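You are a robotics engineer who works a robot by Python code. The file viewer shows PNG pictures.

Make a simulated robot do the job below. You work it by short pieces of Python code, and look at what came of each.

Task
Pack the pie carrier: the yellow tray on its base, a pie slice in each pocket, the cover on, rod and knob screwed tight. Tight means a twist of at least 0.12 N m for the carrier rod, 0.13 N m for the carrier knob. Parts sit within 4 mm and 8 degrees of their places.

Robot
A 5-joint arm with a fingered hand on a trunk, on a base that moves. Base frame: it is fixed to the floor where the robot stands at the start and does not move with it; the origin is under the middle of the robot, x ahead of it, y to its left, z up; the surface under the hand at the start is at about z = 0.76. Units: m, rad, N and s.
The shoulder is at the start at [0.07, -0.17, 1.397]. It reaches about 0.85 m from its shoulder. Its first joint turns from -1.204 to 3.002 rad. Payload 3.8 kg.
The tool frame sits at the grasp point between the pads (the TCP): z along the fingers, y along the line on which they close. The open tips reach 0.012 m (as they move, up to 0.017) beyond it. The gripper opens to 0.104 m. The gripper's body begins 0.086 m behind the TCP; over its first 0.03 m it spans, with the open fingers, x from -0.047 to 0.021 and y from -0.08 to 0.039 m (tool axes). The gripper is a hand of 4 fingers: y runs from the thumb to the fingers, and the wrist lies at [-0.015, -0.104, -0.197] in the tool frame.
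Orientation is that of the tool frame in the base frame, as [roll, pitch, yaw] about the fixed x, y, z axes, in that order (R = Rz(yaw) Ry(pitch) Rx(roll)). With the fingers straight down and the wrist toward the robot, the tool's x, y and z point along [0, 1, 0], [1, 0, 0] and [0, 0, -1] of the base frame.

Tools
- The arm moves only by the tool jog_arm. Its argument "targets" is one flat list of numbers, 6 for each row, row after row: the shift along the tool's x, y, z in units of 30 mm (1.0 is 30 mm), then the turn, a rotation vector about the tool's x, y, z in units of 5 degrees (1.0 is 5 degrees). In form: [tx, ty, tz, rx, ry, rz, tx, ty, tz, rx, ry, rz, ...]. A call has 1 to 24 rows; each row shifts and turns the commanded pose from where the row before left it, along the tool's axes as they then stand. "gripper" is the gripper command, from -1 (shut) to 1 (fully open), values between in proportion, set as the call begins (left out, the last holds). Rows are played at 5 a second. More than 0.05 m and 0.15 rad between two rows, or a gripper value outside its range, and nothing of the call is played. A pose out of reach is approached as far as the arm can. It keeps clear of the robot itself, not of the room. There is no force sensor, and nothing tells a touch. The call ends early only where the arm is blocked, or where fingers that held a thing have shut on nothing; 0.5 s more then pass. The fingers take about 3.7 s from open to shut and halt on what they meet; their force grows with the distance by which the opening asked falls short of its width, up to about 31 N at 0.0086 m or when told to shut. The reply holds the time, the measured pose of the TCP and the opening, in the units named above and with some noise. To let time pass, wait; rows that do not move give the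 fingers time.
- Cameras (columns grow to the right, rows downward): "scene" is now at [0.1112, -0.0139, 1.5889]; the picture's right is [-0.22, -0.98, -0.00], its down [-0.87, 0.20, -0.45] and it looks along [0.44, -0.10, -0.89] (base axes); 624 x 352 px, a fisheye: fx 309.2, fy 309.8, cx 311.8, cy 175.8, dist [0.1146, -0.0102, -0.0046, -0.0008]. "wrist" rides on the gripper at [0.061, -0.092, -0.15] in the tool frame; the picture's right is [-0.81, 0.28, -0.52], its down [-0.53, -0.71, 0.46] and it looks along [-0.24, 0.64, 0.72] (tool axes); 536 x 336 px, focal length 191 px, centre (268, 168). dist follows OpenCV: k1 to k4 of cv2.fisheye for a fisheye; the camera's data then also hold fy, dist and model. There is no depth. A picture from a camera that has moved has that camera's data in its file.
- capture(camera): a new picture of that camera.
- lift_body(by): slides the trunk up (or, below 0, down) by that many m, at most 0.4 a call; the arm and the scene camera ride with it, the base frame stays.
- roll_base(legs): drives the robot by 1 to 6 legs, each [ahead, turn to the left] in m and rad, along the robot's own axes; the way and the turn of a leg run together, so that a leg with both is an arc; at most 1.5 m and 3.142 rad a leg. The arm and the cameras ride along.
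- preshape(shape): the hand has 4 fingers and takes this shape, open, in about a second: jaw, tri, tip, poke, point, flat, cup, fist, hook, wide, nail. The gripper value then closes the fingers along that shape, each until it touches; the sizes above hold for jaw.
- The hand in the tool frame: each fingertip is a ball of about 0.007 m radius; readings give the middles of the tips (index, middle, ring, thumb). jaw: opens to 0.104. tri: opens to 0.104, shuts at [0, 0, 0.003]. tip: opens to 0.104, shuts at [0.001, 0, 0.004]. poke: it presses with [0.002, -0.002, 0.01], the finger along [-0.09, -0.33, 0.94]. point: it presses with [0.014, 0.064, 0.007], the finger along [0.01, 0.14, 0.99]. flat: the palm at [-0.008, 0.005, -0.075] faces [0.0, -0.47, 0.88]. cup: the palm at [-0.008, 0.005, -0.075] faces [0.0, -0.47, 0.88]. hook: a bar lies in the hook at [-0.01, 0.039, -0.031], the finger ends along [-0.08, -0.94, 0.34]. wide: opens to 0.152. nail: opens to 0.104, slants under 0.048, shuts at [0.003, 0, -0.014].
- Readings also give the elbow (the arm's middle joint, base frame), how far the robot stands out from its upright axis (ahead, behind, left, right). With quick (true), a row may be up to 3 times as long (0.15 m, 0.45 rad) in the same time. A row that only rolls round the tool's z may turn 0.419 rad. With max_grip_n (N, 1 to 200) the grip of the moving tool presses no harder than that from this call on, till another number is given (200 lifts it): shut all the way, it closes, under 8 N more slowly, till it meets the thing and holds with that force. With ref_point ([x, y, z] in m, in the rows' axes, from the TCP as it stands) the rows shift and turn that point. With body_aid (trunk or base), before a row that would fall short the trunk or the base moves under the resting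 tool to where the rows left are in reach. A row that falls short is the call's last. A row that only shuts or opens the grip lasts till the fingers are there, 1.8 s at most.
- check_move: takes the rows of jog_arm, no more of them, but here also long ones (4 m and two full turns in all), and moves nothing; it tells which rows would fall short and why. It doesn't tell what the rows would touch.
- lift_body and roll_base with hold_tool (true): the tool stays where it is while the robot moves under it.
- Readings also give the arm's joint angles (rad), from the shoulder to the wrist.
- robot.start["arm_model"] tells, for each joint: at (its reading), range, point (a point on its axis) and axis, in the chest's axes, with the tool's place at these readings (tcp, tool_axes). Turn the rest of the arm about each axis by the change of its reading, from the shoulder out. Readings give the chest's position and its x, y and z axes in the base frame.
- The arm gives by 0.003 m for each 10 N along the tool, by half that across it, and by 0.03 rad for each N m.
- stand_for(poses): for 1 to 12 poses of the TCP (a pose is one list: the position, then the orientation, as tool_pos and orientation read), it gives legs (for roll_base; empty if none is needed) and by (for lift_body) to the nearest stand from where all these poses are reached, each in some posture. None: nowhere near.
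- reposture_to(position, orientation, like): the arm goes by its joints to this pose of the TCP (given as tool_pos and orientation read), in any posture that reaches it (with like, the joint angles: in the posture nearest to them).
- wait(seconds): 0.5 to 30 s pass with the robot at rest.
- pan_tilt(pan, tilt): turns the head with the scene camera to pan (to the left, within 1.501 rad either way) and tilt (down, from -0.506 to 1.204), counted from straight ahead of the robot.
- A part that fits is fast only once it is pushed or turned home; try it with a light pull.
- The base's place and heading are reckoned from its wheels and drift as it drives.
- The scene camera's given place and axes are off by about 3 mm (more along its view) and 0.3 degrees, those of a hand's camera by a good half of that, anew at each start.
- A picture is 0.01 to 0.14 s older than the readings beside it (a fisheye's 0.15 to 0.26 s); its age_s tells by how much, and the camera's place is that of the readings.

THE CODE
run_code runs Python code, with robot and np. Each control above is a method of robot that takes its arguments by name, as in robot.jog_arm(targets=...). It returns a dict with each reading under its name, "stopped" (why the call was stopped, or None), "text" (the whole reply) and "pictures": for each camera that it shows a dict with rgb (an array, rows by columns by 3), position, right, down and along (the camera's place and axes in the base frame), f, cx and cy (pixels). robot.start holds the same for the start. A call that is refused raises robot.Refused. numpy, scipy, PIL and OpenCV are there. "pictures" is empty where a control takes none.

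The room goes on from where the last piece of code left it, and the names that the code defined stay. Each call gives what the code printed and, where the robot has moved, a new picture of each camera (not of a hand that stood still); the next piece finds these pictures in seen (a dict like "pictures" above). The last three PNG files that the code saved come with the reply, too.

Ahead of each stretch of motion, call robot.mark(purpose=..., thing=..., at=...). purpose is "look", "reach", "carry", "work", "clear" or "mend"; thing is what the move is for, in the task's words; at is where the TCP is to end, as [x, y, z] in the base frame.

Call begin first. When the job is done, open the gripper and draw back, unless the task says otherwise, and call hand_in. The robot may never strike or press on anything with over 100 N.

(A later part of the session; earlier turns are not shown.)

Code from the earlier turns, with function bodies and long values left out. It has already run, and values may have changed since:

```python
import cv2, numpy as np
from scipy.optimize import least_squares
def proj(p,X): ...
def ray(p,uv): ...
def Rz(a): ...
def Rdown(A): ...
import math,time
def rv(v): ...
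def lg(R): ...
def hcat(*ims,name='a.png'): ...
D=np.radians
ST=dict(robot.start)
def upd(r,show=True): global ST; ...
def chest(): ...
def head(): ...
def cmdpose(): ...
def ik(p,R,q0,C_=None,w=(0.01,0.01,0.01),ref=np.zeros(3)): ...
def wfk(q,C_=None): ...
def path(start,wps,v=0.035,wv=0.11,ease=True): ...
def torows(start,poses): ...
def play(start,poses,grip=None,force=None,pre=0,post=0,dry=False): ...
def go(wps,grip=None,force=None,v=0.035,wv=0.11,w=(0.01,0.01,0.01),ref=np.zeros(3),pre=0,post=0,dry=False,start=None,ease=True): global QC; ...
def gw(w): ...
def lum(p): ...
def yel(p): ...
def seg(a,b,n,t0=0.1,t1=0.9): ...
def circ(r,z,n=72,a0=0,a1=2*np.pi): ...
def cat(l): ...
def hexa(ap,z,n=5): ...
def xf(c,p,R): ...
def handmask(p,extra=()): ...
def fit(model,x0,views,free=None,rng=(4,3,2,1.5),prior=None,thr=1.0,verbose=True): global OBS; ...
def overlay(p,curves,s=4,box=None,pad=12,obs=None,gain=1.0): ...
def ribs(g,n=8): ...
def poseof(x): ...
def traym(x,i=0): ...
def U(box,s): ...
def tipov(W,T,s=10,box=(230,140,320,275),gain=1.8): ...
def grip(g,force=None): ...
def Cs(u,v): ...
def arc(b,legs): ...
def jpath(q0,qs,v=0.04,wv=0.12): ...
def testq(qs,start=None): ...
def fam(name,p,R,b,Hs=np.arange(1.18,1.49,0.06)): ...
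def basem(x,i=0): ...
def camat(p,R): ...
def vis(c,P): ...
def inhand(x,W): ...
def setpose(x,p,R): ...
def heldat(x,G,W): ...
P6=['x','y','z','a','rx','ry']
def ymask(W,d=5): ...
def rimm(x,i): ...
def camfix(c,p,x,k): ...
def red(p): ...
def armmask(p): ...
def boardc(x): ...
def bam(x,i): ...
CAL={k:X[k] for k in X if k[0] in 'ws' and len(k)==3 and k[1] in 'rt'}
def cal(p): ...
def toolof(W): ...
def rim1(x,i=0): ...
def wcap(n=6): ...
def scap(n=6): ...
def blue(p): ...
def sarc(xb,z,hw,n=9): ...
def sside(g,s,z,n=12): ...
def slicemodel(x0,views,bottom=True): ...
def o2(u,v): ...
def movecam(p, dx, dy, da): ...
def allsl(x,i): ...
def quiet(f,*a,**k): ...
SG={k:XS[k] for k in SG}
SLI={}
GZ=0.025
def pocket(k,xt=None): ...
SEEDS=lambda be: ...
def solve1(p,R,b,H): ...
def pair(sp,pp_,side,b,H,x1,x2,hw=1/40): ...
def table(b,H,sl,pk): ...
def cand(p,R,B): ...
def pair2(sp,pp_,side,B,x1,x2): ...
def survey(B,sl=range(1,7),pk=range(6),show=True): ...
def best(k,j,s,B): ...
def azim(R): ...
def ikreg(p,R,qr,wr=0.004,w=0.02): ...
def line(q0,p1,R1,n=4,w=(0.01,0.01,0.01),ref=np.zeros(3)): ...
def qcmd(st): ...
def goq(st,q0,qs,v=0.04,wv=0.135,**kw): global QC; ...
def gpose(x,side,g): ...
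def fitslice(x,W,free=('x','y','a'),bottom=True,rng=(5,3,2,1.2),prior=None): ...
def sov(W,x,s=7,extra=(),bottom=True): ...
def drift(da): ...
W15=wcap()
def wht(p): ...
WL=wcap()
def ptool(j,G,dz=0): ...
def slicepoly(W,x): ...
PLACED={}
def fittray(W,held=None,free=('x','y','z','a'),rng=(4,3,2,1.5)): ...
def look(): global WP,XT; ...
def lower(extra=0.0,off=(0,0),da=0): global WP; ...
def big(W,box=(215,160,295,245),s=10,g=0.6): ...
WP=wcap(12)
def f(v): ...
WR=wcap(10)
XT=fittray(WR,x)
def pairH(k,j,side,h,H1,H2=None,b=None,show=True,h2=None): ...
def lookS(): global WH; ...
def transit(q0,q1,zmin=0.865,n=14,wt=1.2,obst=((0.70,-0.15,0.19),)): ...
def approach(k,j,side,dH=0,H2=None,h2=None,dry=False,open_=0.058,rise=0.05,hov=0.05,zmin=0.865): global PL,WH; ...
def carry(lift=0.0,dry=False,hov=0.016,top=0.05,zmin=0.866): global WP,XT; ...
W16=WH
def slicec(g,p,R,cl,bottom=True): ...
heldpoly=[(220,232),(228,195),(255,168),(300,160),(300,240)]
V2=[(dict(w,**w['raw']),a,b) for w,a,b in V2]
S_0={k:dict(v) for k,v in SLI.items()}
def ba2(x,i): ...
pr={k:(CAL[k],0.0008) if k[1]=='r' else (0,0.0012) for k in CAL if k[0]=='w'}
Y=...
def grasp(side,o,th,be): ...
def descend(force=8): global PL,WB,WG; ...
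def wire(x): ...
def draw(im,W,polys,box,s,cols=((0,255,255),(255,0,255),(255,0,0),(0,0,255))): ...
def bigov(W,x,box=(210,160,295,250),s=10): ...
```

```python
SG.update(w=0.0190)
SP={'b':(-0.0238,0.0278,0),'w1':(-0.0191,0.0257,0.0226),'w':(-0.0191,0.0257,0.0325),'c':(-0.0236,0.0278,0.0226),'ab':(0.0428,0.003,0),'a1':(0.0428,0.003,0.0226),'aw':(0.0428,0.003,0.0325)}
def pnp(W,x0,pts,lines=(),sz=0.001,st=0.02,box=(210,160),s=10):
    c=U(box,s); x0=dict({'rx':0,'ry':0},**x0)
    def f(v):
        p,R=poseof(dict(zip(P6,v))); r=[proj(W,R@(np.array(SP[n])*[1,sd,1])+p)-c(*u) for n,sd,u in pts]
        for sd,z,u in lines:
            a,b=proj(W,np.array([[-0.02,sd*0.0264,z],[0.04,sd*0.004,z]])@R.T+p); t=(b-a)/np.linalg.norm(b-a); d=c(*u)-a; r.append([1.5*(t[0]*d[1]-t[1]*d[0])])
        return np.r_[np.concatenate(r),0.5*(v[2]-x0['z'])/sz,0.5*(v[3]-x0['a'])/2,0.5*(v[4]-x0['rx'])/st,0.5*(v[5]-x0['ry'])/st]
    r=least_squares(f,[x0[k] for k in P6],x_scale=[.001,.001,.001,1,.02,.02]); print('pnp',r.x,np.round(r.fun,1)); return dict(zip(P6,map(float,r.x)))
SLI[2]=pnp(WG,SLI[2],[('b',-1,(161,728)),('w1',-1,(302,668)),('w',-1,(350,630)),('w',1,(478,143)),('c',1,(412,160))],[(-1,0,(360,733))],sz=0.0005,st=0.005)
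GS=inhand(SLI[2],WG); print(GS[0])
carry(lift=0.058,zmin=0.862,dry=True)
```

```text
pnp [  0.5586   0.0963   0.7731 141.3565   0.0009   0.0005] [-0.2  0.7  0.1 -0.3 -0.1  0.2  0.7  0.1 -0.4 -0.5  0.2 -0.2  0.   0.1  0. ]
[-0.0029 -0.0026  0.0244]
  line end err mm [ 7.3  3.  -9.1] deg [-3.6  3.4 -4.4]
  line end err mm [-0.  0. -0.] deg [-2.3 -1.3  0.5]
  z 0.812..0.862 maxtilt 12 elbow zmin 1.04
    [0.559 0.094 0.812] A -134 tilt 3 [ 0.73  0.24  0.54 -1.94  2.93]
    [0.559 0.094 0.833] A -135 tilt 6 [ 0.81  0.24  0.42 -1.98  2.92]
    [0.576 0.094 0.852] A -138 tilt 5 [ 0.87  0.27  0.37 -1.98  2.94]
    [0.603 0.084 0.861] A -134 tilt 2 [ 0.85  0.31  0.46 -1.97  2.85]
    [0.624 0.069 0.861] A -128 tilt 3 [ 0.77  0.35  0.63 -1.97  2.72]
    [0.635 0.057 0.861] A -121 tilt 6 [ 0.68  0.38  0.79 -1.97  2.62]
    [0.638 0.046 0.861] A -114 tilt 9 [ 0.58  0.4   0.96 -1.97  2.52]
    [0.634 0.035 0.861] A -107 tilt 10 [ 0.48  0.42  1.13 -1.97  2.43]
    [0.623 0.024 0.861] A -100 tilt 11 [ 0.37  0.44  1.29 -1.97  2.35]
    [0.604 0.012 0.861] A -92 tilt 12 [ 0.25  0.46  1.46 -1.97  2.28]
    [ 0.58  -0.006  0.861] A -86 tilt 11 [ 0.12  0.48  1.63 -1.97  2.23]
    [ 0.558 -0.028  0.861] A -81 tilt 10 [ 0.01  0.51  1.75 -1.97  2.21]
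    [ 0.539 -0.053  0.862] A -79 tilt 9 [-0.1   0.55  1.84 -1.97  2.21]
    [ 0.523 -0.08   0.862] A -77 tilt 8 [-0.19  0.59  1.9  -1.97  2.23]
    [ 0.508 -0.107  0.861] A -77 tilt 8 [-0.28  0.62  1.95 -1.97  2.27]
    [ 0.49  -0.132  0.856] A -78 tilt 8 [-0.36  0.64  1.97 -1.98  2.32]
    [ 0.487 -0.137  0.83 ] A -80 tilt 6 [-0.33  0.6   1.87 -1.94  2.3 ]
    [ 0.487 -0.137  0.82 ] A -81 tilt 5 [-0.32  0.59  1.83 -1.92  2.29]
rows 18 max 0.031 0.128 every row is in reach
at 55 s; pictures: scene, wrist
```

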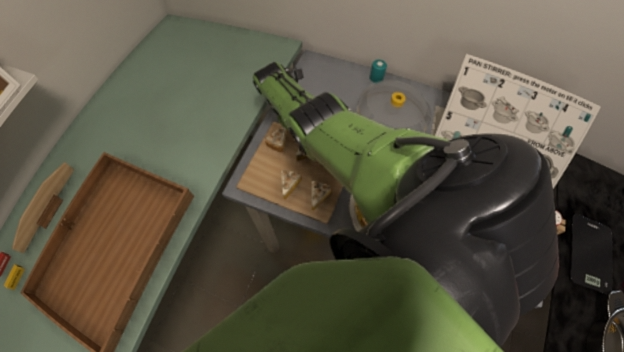

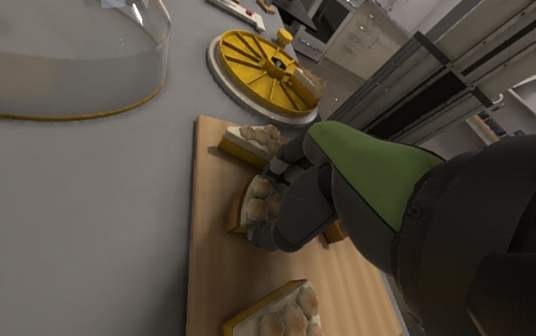

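```python
def pocketwire(j):
    p,R=poseof(XT); R=R@Rz(D(60*j)); o=[]
    for s in (1,-1):
        o.append(np.array([[0.034,s*(0.0075-0.0016),XT['hb']],[0.1,s*(0.032-0.0016),XT['hb']],[0.1,s*(0.032+0.0016),XT['hb']],[0.034,s*(0.0075+0.0016),XT['hb']]])@R.T+p)
    for r in (XT['rr']-0.0015,XT['rr']+0.0015): o.append(circ(r,XT['hr'],30,-0.9,0.9)[0]@R.T+p)
    return o
def look(box=(205,155,300,255),s=9):
    global WP,XT
    WP=wcap(10); h=heldat(SLI[PL['k']],GS,WP); XT=fittray(WP,h,rng=(5,4,3,2)); p,R=pocket(PL['j']); hp,hR=poseof(h)
    print('held in pocket frame',R.T@(hp-p),np.degrees(lg(R.T@hR)),'tips',ST['fingertips'])
    hcat(big(WP,(210,160,295,250)),draw(draw(big(WP,box,s),WP,wire(h),box,s),WP,pocketwire(PL['j']),box,s,((0,255,0),)))
    hcat(overlay(WP,traym(XT)[:2],4,gain=1.5),name='b.png')
carry(lift=0.058,zmin=0.862)
```

```text
line end err mm [ 7.3  3.  -9.1] deg [-3.6  3.4 -4.4]
  line end err mm [-0.  0. -0.] deg [-2.3 -1.3  0.5]
  z 0.812..0.862 maxtilt 12 elbow zmin 1.04
rows 18 max 0.031 0.128 every row is in reach
t 59.7 tcp [0.4861, -0.1373, 0.82] A -80.7 z [ 0.071 -0.053 -0.996] w 0.0338 q [-0.319  0.59   1.836 -1.927  2.293] chest [0.0001, -0.0004, 1.3401] h 45.68
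x=0.4102(0.0002)  y=-0.1561(0.0002)  z=0.7868(0.0003)  a=11.1347(0.1116)
  n/rms [(18, 0.99), (19, 0.71)]
held in pocket frame [-0.0006 -0.0045  0.012 ] [2.5492 0.5906 3.8866] tips [[0.0091, 0.0242, 0.0041], [-0.0092, 0.0199, 0.0039], [-0.0253, -0.0038, -0.0645], [-0.0003, -0.0277, 0.0029]]
at 60 s; pictures: scene, wrist, a.png, b.png
```

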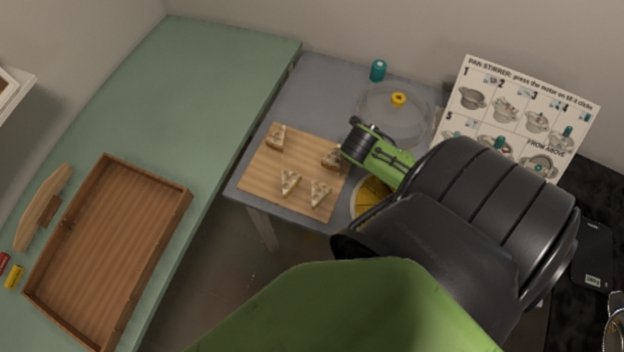

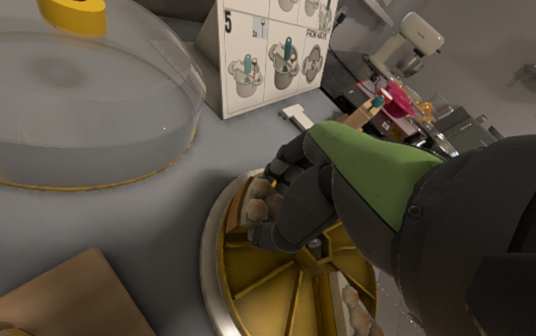

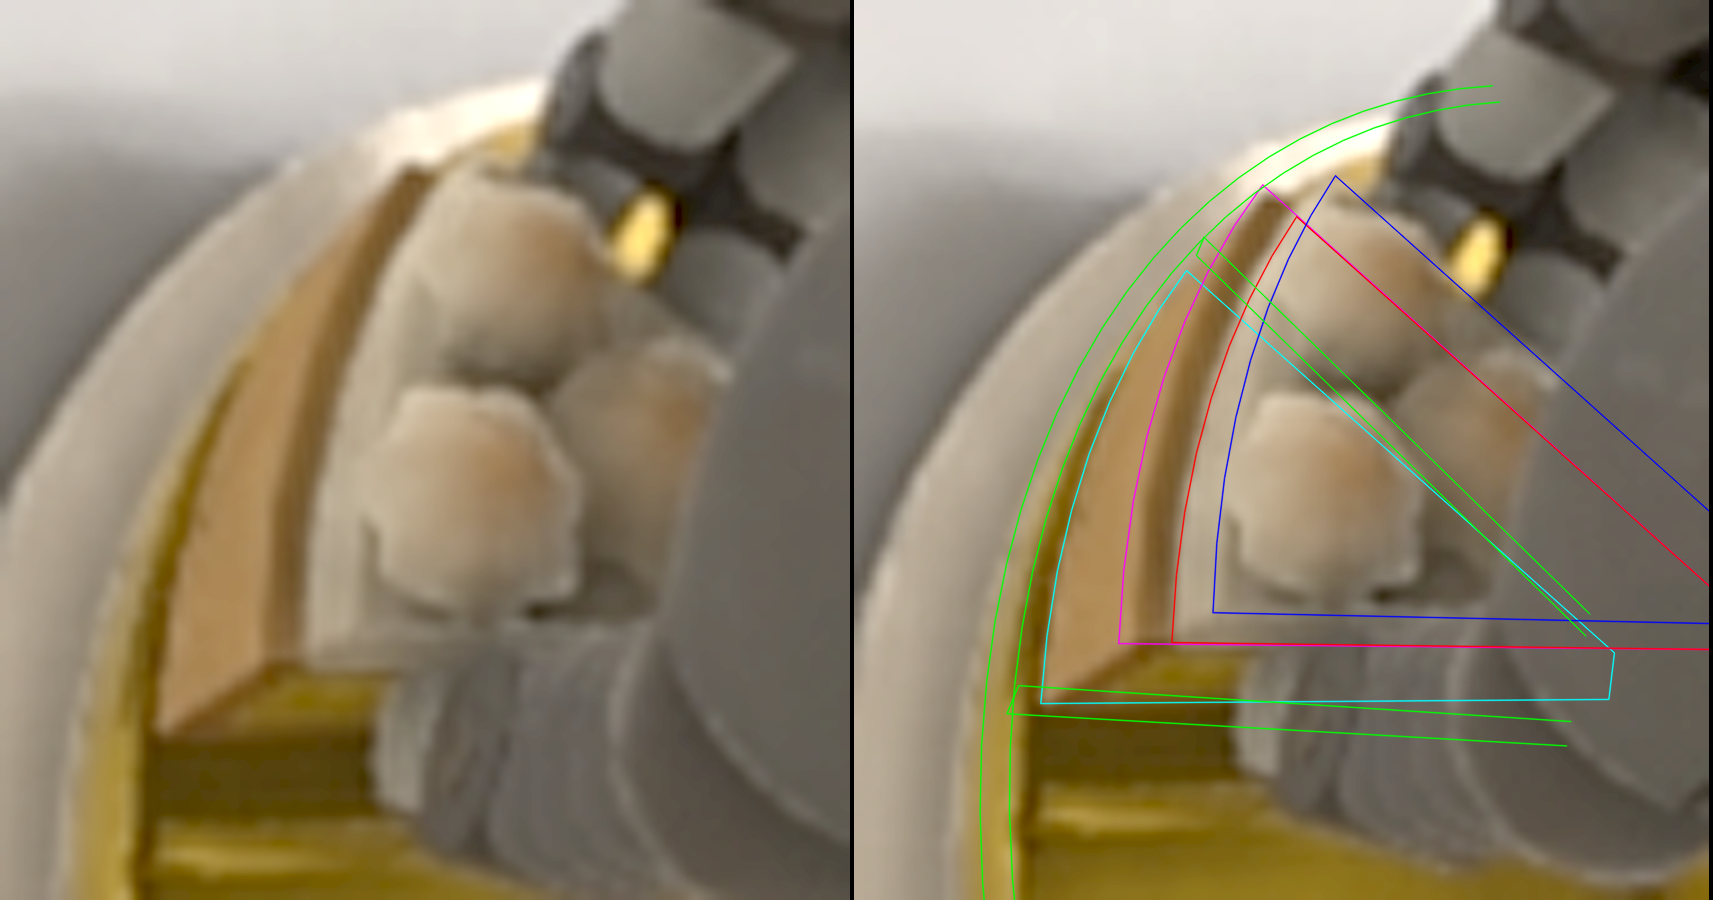

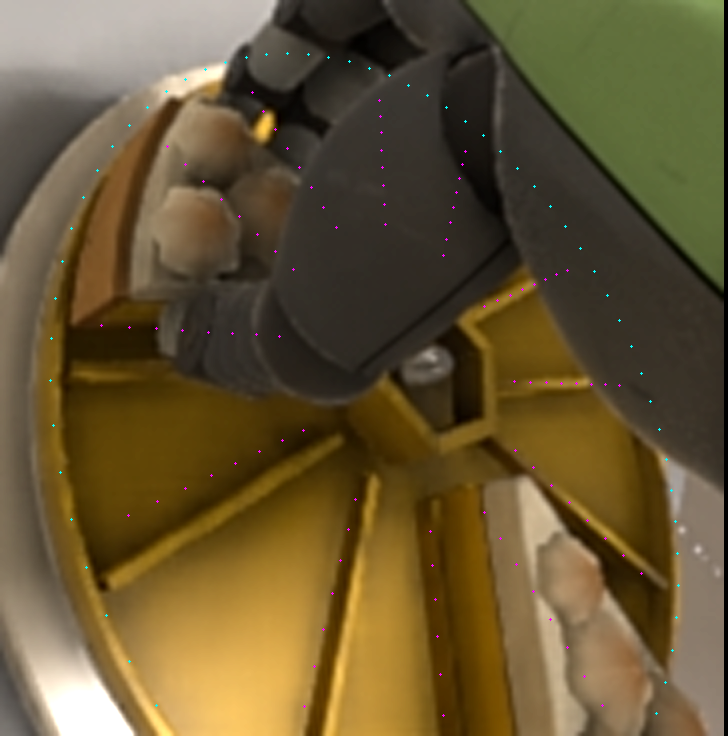

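```python
def llum(p): return 70*np.log(cv2.GaussianBlur(lum(p),(0,0),0.7)+10)
def traym2(x,i=0):
    p,R=poseof(x)
    return [(*xf(circ(x['rr'],x['hr'],90),p,R),'ridge',llum),(*xf(ribs(x,10),p,R),'ridge',llum),(*xf(circ(0.1196,-0.012,90),p,R),'in',llum)]
def fittray(W,held=None,rng=None):
    Wm=dict(W,mask=handmask(W,[slicepoly(W,x) for x in list(PLACED.values())+([held] if held else [])])); res=[]
    for dx in (-0.006,0,0.006):
        for dy in (-0.006,0,0.006):
            try: x=fit(traym2,dict(XT,x=XT['x']+dx,y=XT['y']+dy,z=0.7825),[Wm],free=list('xya'),rng=(5,3,2,1),verbose=False)
            except Exception: continue
            res.append((sum(o[2].sum() for o in OBS),x))
    x=max(res,key=lambda r:r[0])[1]
    return fit(lambda x,i=0:traym2(x)[:2],x,[Wm],free=list('xyza'),prior={'z':(0.7825,0.0004)},rng=(2,1.5))
XT.update(x=0.411,y=-0.153,a=14.4)
XT=fittray(WP,heldat(SLI[2],GS,WP))
h=pnp(WP,heldat(SLI[2],GS,WP),[('b',-1,(156,738)),('w1',-1,(303,670)),('w',-1,(352,630)),('w',1,(472,155)),('c',1,(408,165))],[(-1,0,(360,738))],sz=0.001,st=0.03)
GS=inhand(h,WP)
def showP(box=(205,155,300,255),s=9):
    h=heldat(SLI[PL['k']],GS,WP); p,R=pocket(PL['j']); hp,hR=poseof(h); print('held in pocket frame',R.T@(hp-p),np.degrees(lg(R.T@hR)))
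    hcat(overlay(WP,traym2(XT),4,gain=1.5),draw(draw(big(WP,box,s),WP,wire(h),box,s),WP,pocketwire(PL['j']),box,s,((0,255,0),)))
showP(); print(toolof(WP)[0],wfk(QC)[0])
```

```text
x=0.4061(0.0001)  y=-0.1546(0.0001)  z=0.7831(0.0002)  a=14.6842(0.0939)
  n/rms [(19, 0.49), (32, 0.44)]
pnp [   0.4838   -0.1366    0.7952 -164.9193   -0.0214   -0.0153] [ 0.1  0.4 -0.  -0.3 -0.3  0.2  0.8 -0.4 -0.5 -0.2 -0.1 -0.5  0.   0.3  0.1]
held in pocket frame [-0.0042  0.0022  0.0148] [1.4129 0.5315 0.3965]
[ 0.4856 -0.1378  0.8208] [ 0.4871 -0.1376  0.8204]
at 60 s; pictures: a.png
```

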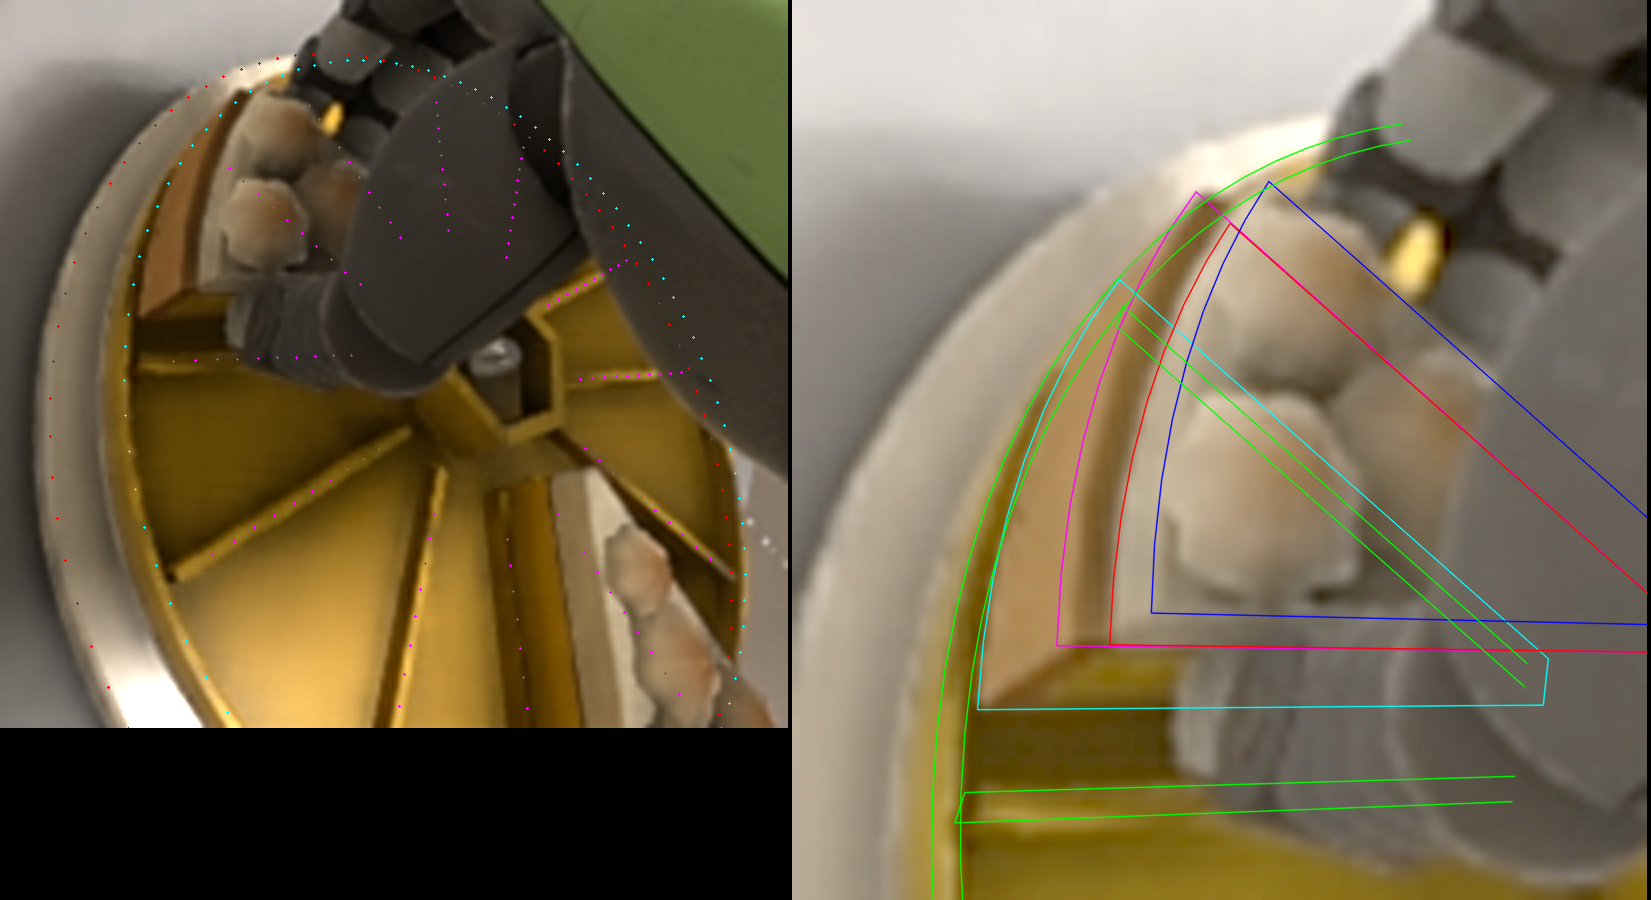

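```python
def llum2(p): return 400*np.log(cv2.GaussianBlur(lum(p),(0,0),1.6)+10)
def traym2(x,i=0):
    p,R=poseof(x)
    return [(*xf(circ(x['rr'],x['hr'],90),p,R),'ridge',llum2),(*xf(ribs(x,10),p,R),'ridge',llum2),(*xf(circ(0.1196,-0.0115,90),p,R),'in',llum),(*xf(circ(0.1087,x['hr']-0.001,90),p,R),'in',yel)]
def fittray(W,held=None,rng=None):
    Wm=dict(W,mask=handmask(W,[slicepoly(W,x) for x in list(PLACED.values())+([held] if held else [])])); res=[]
    for dx in (-0.006,0,0.006):
        for dy in (-0.006,0,0.006):
            try: x=fit(traym2,dict(XT,x=XT['x']+dx,y=XT['y']+dy,z=0.7825,rx=0,ry=0),[Wm],free=list('xya'),rng=(5,3,2,1),verbose=False)
            except Exception: continue
            res.append((sum(o[2].sum() for o in OBS),x))
    x=max(res,key=lambda r:r[0])[1]
    return fit(traym2,x,[Wm],free=list('xyza'),rng=(4,3,2,1.5))
XT=fittray(WP,heldat(SLI[2],GS,WP)); showP()
```

```text
x=0.4077(0.0001)  y=-0.1537(0.0001)  z=0.7846(0.0002)  a=14.8882(0.0861)
  n/rms [(19, 0.88), (35, 0.52), (20, 0.76), (12, 1.12)]
held in pocket frame [-0.0024  0.0031  0.0133] [1.4138 0.529  0.1924]
at 60 s; pictures: a.png
```

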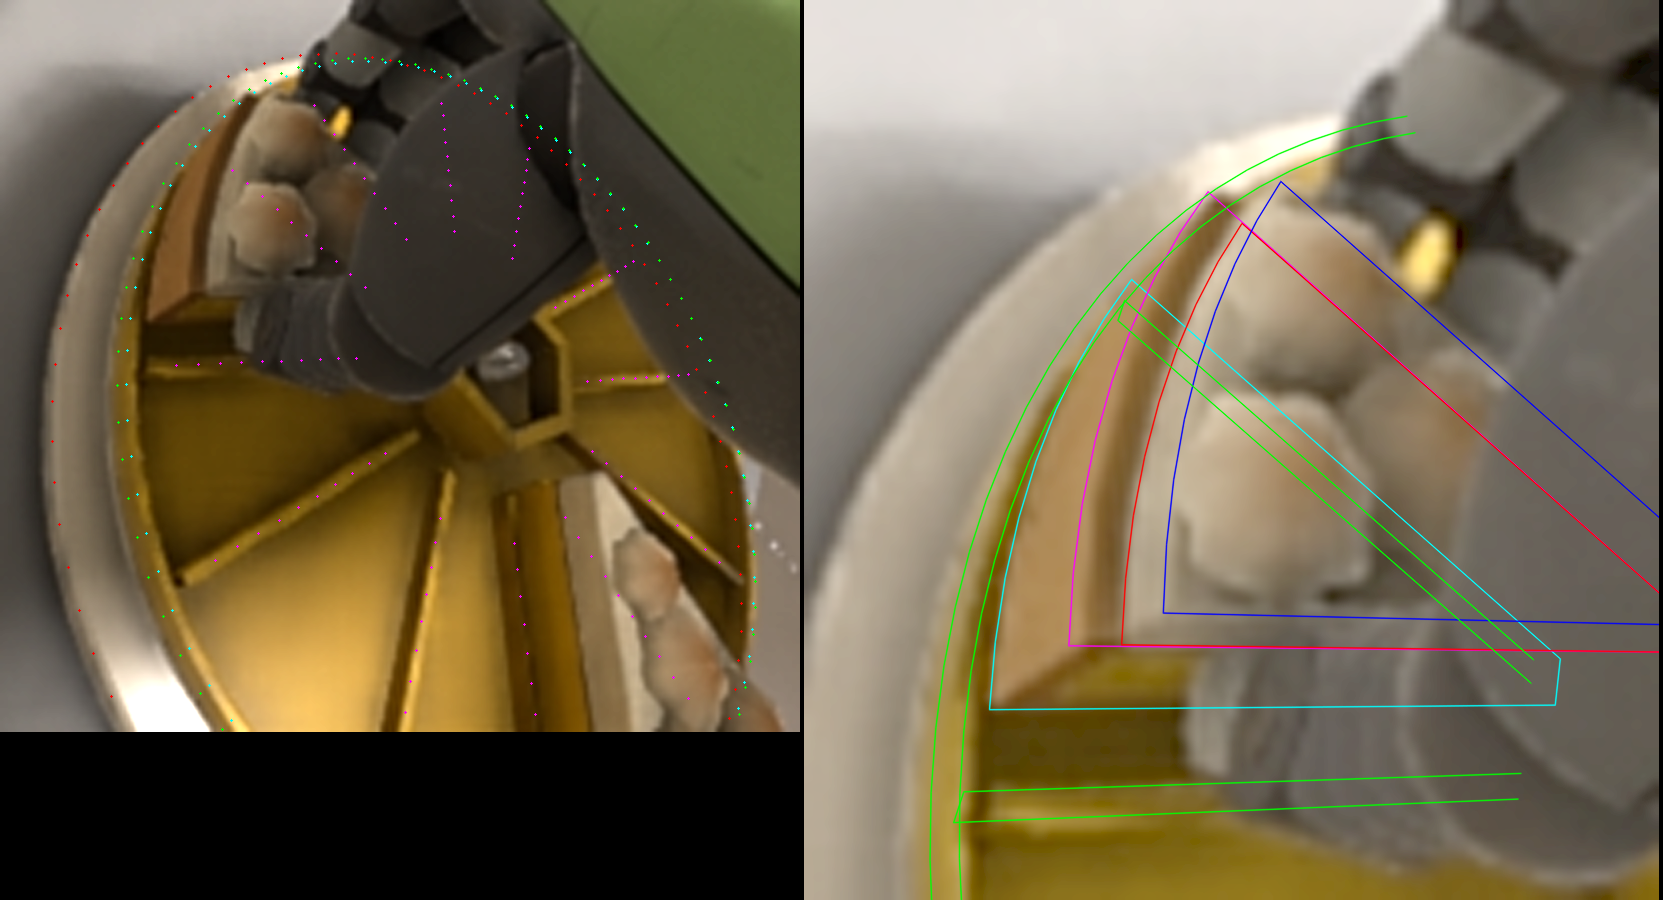

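```python
Wm=dict(WP,mask=cv2.dilate(handmask(WP,[slicepoly(WP,x) for x in list(PLACED.values())+[heldat(SLI[2],GS,WP)]]),np.ones((5,5),np.uint8)))
xx=fit(lambda x,i=0:traym2(x)[1:3],XT,[Wm],free=P6,rng=(5,4,3,2))
x4=fit(lambda x,i=0:traym2(x)[1:3],XT,[Wm],free=list('xyza'),rng=(5,4,3,2))
hcat(overlay(WP,traym2(xx),7,(190,160,390,336),gain=1.8))
```

```text
x=0.4088(0.0001)  y=-0.1523(0.0002)  z=0.7835(0.0005)  a=14.9894(0.0943)  rx=0.0529(0.0069)  ry=0.0225(0.0034)
  n/rms [(31, 0.55), (26, 1.0)]
x=0.4089(0.0002)  y=-0.1518(0.0002)  z=0.7871(0.0006)  a=14.7569(0.1298)
  n/rms [(30, 0.48), (21, 0.98)]
at 60 s; pictures: a.png
```

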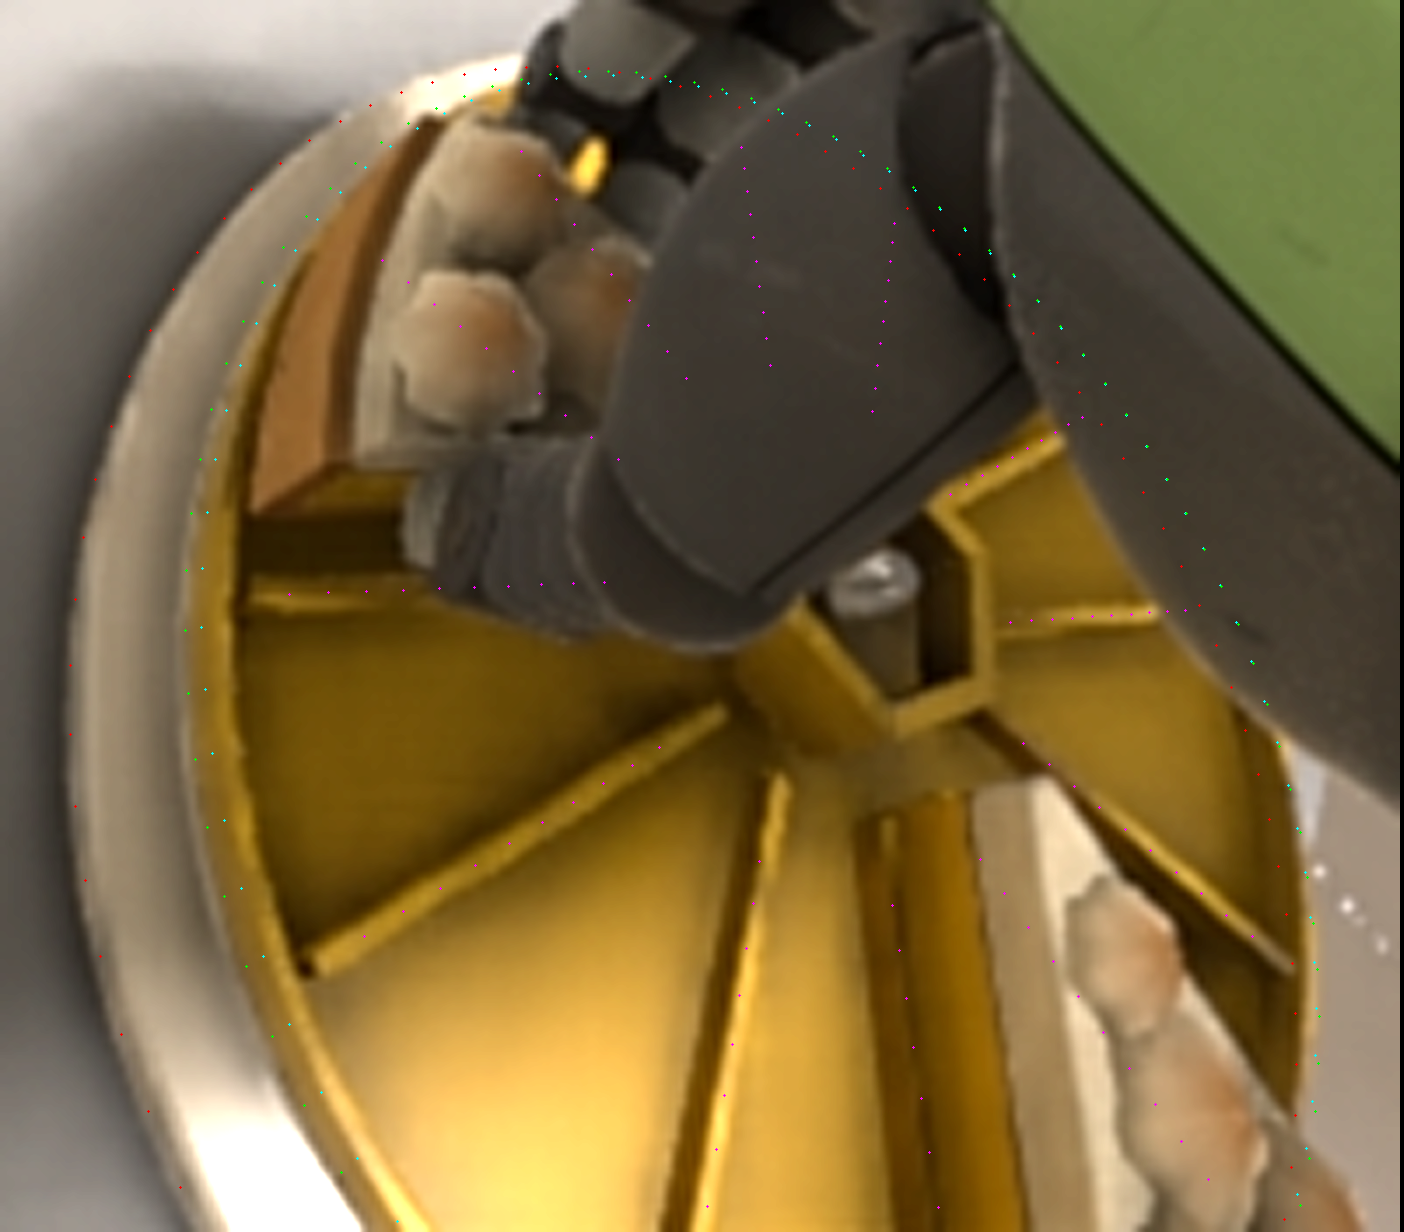

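```python
def mtray(W,box,s,rib=(),rin=(),rout=(),base=(),free='xyza'):
    c=U(box,s); free=list(free)
    def f(v,det=False):
        x=dict(XT,rx=0,ry=0); x.update(zip(free,v)); p,R=poseof(x); o=[]
        def loc(u,z):
            d=R.T@ray(W,c(*u)); a=R.T@(W['position']-p); return (a+d*(z-a[2])/d[2])[:2]
        r=[]
        for u in rib:
            q=loc(u,XT['hb']); k=round(math.atan2(q[1],q[0])/D(60)); q=Rz(-k*D(60))[:2,:2]@q; r.append((abs(q[1])-0.0082-0.372*(q[0]-0.036))*0.937)
        o=[r,[np.linalg.norm(loc(u,XT['hr']))-(XT['rr']-0.0017) for u in rin],[np.linalg.norm(loc(u,XT['hr']))-(XT['rr']+0.0017) for u in rout],[np.linalg.norm(loc(u,-0.0115))-0.1196 for u in base]]
        return [np.round(np.array(a)*1000,1) for a in o] if det else np.concatenate(o)*1000
    r=least_squares(f,[dict(XT,rx=0,ry=0)[k] for k in free],x_scale='jac'); print(r.x,f(r.x,True)); return {**XT,'rx':0,'ry':0,**dict(zip(free,map(float,r.x)))}
kw=dict(rib=[(260,597),(400,594),(320,962),(520,836),(715,715),(778,790),(742,990),(705,1220),(1100,815),(1285,965),(1020,622),(1150,612),(960,493),(1055,443)],rin=[(235,620),(247,780),(300,980),(425,1225)],rout=[(193,620),(205,800),(260,1000),(385,1230),(500,88),(1320,950)],base=[(70,700),(100,1000),(190,1220),(140,350),(250,195),(400,92),(500,55)])
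mtray(WP,(190,160),7,free=P6,**kw); XT=mtray(WP,(190,160),7,**kw); showP()
```

```text
[ 0.4081 -0.1522  0.7845 14.8099  0.0321  0.0077] [array([ 0.2,  0.5,  0.7,  0.6,  0.3,  0.5, -0.1, -0. ,  0.9, -0.8,  0.4,  0.7, -0.1,  0.7]), array([-1.8, -1.3, -1. , -0.4]), array([ 0.3,  0.7,  0.6, -0.3, -1.8, -0.1]), array([ 0.7,  1.7,  0.8,  0.9, -0.3, -0.7,  1.5])]
[ 0.4074 -0.1526  0.7846 14.9036] [array([-0.3,  0.1,  0.9,  0.9,  0.6,  0.4,  0.3,  0.9,  1. , -1. ,  0.3,  0.5, -0.5,  0.4]), array([-1.5, -1.3, -1.2, -0.8]), array([ 0.6,  0.8,  0.4, -0.6, -2.2,  0.1]), array([ 1.3,  2. ,  1.1,  1.6,  0.2, -1.3, -0.1])]
held in pocket frame [-0.0024  0.0042  0.0134] [1.4139 0.5288 0.1771]
at 60 s; pictures: a.png
```

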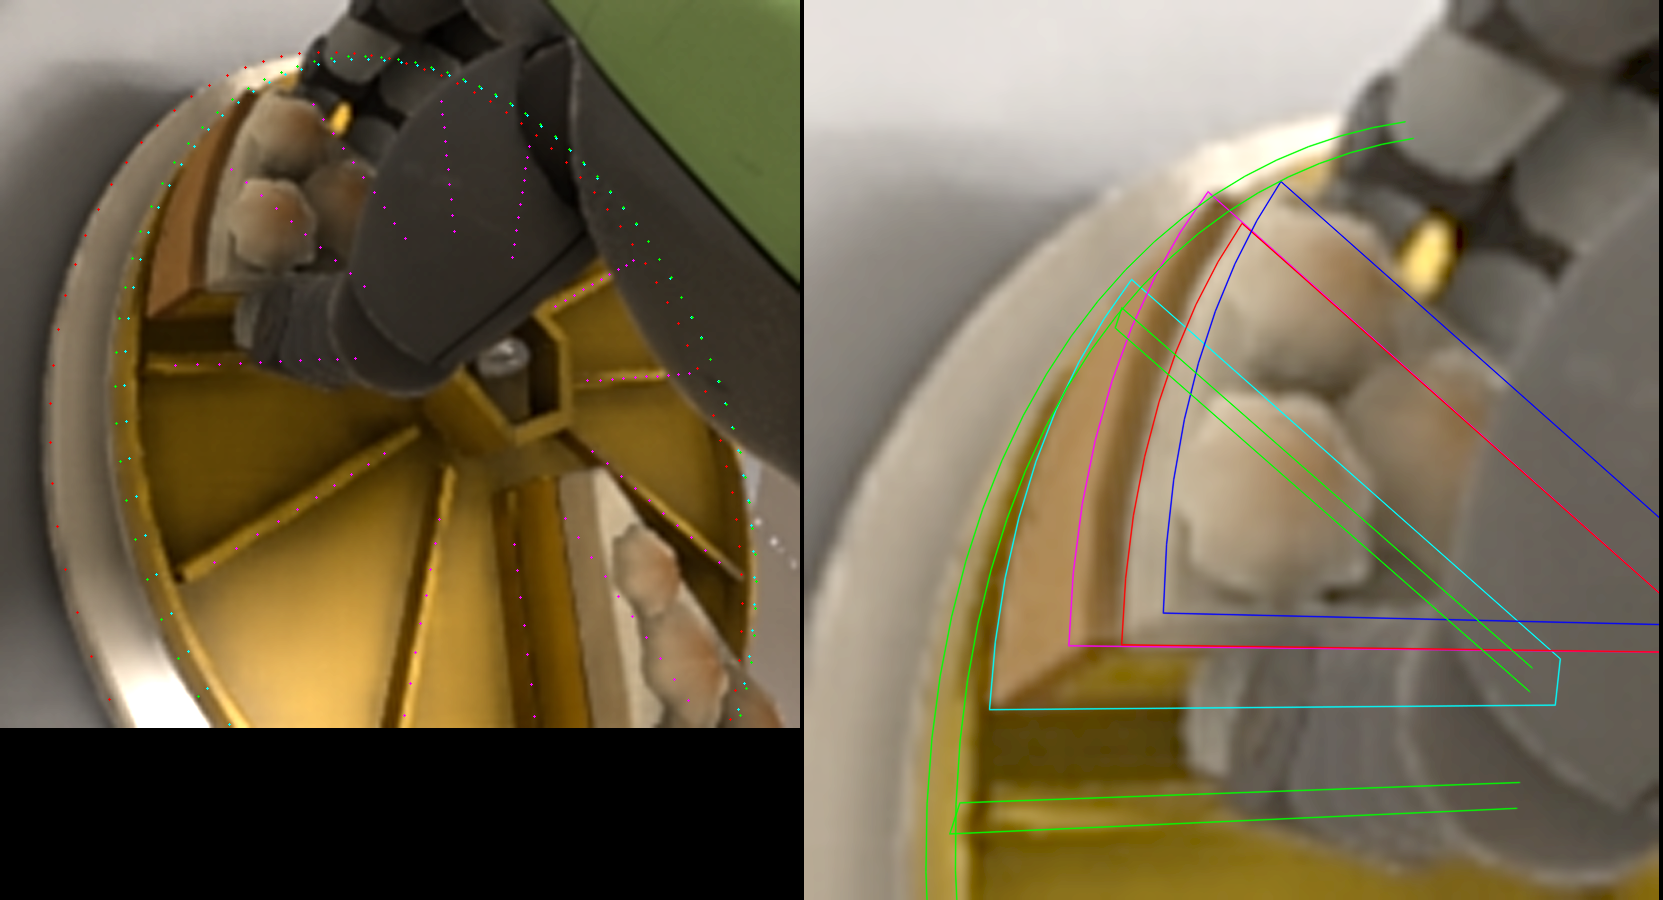

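```python
def pocket(k,xt=None):
    xt=xt or XT; a=xt['a']+60*k
    return np.array([xt['x']+0.0743*np.cos(D(a)),xt['y']+0.0743*np.sin(D(a)),xt['z']-0.0027]),Rz(D(a+180))
XT.update(rr=0.1065,w0=0.0085,w1=0.0308)
def pocketwire(j):
    p,R=poseof(XT); R=R@Rz(D(60*j)); o=[]
    for s in (1,-1):
        o.append(np.array([[0.034,s*(0.0078-0.0018),XT['hb']],[0.098,s*(0.0316-0.0018),XT['hb']],[0.098,s*(0.0316+0.0018),XT['hb']],[0.034,s*(0.0078+0.0018),XT['hb']]])@R.T+p)
    for r in (0.1042,0.1088): o.append(circ(r,XT['hr'],30,-0.9,0.9)[0]@R.T+p)
    return o
def lower(extra=0.0,off=(0,0),da=0):
    global WP
    h=heldat(SLI[PL['k']],GS,WP); hp,hR=poseof(h); p,R=pocket(PL['j']); p=p+R@[off[0],off[1],-extra]; R=Rz(D(da))@R
    st=cmdpose(); q0=qcmd(st); R1=R@hR.T@st[1]; c=st[0]+st[1]@GS[0]+p-hp; p1=c-R1@GS[0]
    dz=hp[2]-p[2]
    qs=line(q0,p1+[0,0,dz*0.75],R1,2,ref=GS[0],w=(.01,.01,.02)); qs+=line(qs[-1],p1,R1,2,ref=GS[0],w=(.01,.01,.02))
    goq(st,q0,qs,v=0.005); W=WP; WP=wcap(10); print('cmd',wfk(QC)[0],'tool',toolof(WP)[0],ST['fingertips']); showP()
    hcat(big(W,(210,160,295,250),8),big(WP,(210,160,295,250),8),name='b.png')
lower()
```

```text
line end err mm [-0.  0. -0.] deg [-0.7 -0.4  0. ]
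  line end err mm [-0.  0. -0.] deg [-0.1 -0.1  0. ]
  z 0.807..0.819 maxtilt 5 elbow zmin 1.06
rows 5 max 0.004 0.008 every row is in reach
t 61.1 tcp [0.4822, -0.1343, 0.8069] A -81.2 z [ 0.061 -0.033 -0.998] w 0.0341 q [-0.314  0.567  1.799 -1.888  2.299] chest [0.0, -0.0003, 1.3401] h 45.68
cmd [ 0.4826 -0.1346  0.8071] tool [ 0.483  -0.1332  0.8069] [[0.0091, 0.0242, 0.0041], [-0.0073, 0.0196, 0.0032], [-0.0253, -0.0038, -0.0645], [-0.0003, -0.0277, 0.0029]]
held in pocket frame [-0.0023 -0.0015 -0.0005] [ 0.1292  0.5223 -0.4507]
at 61 s; pictures: scene, wrist, a.png, b.png
```

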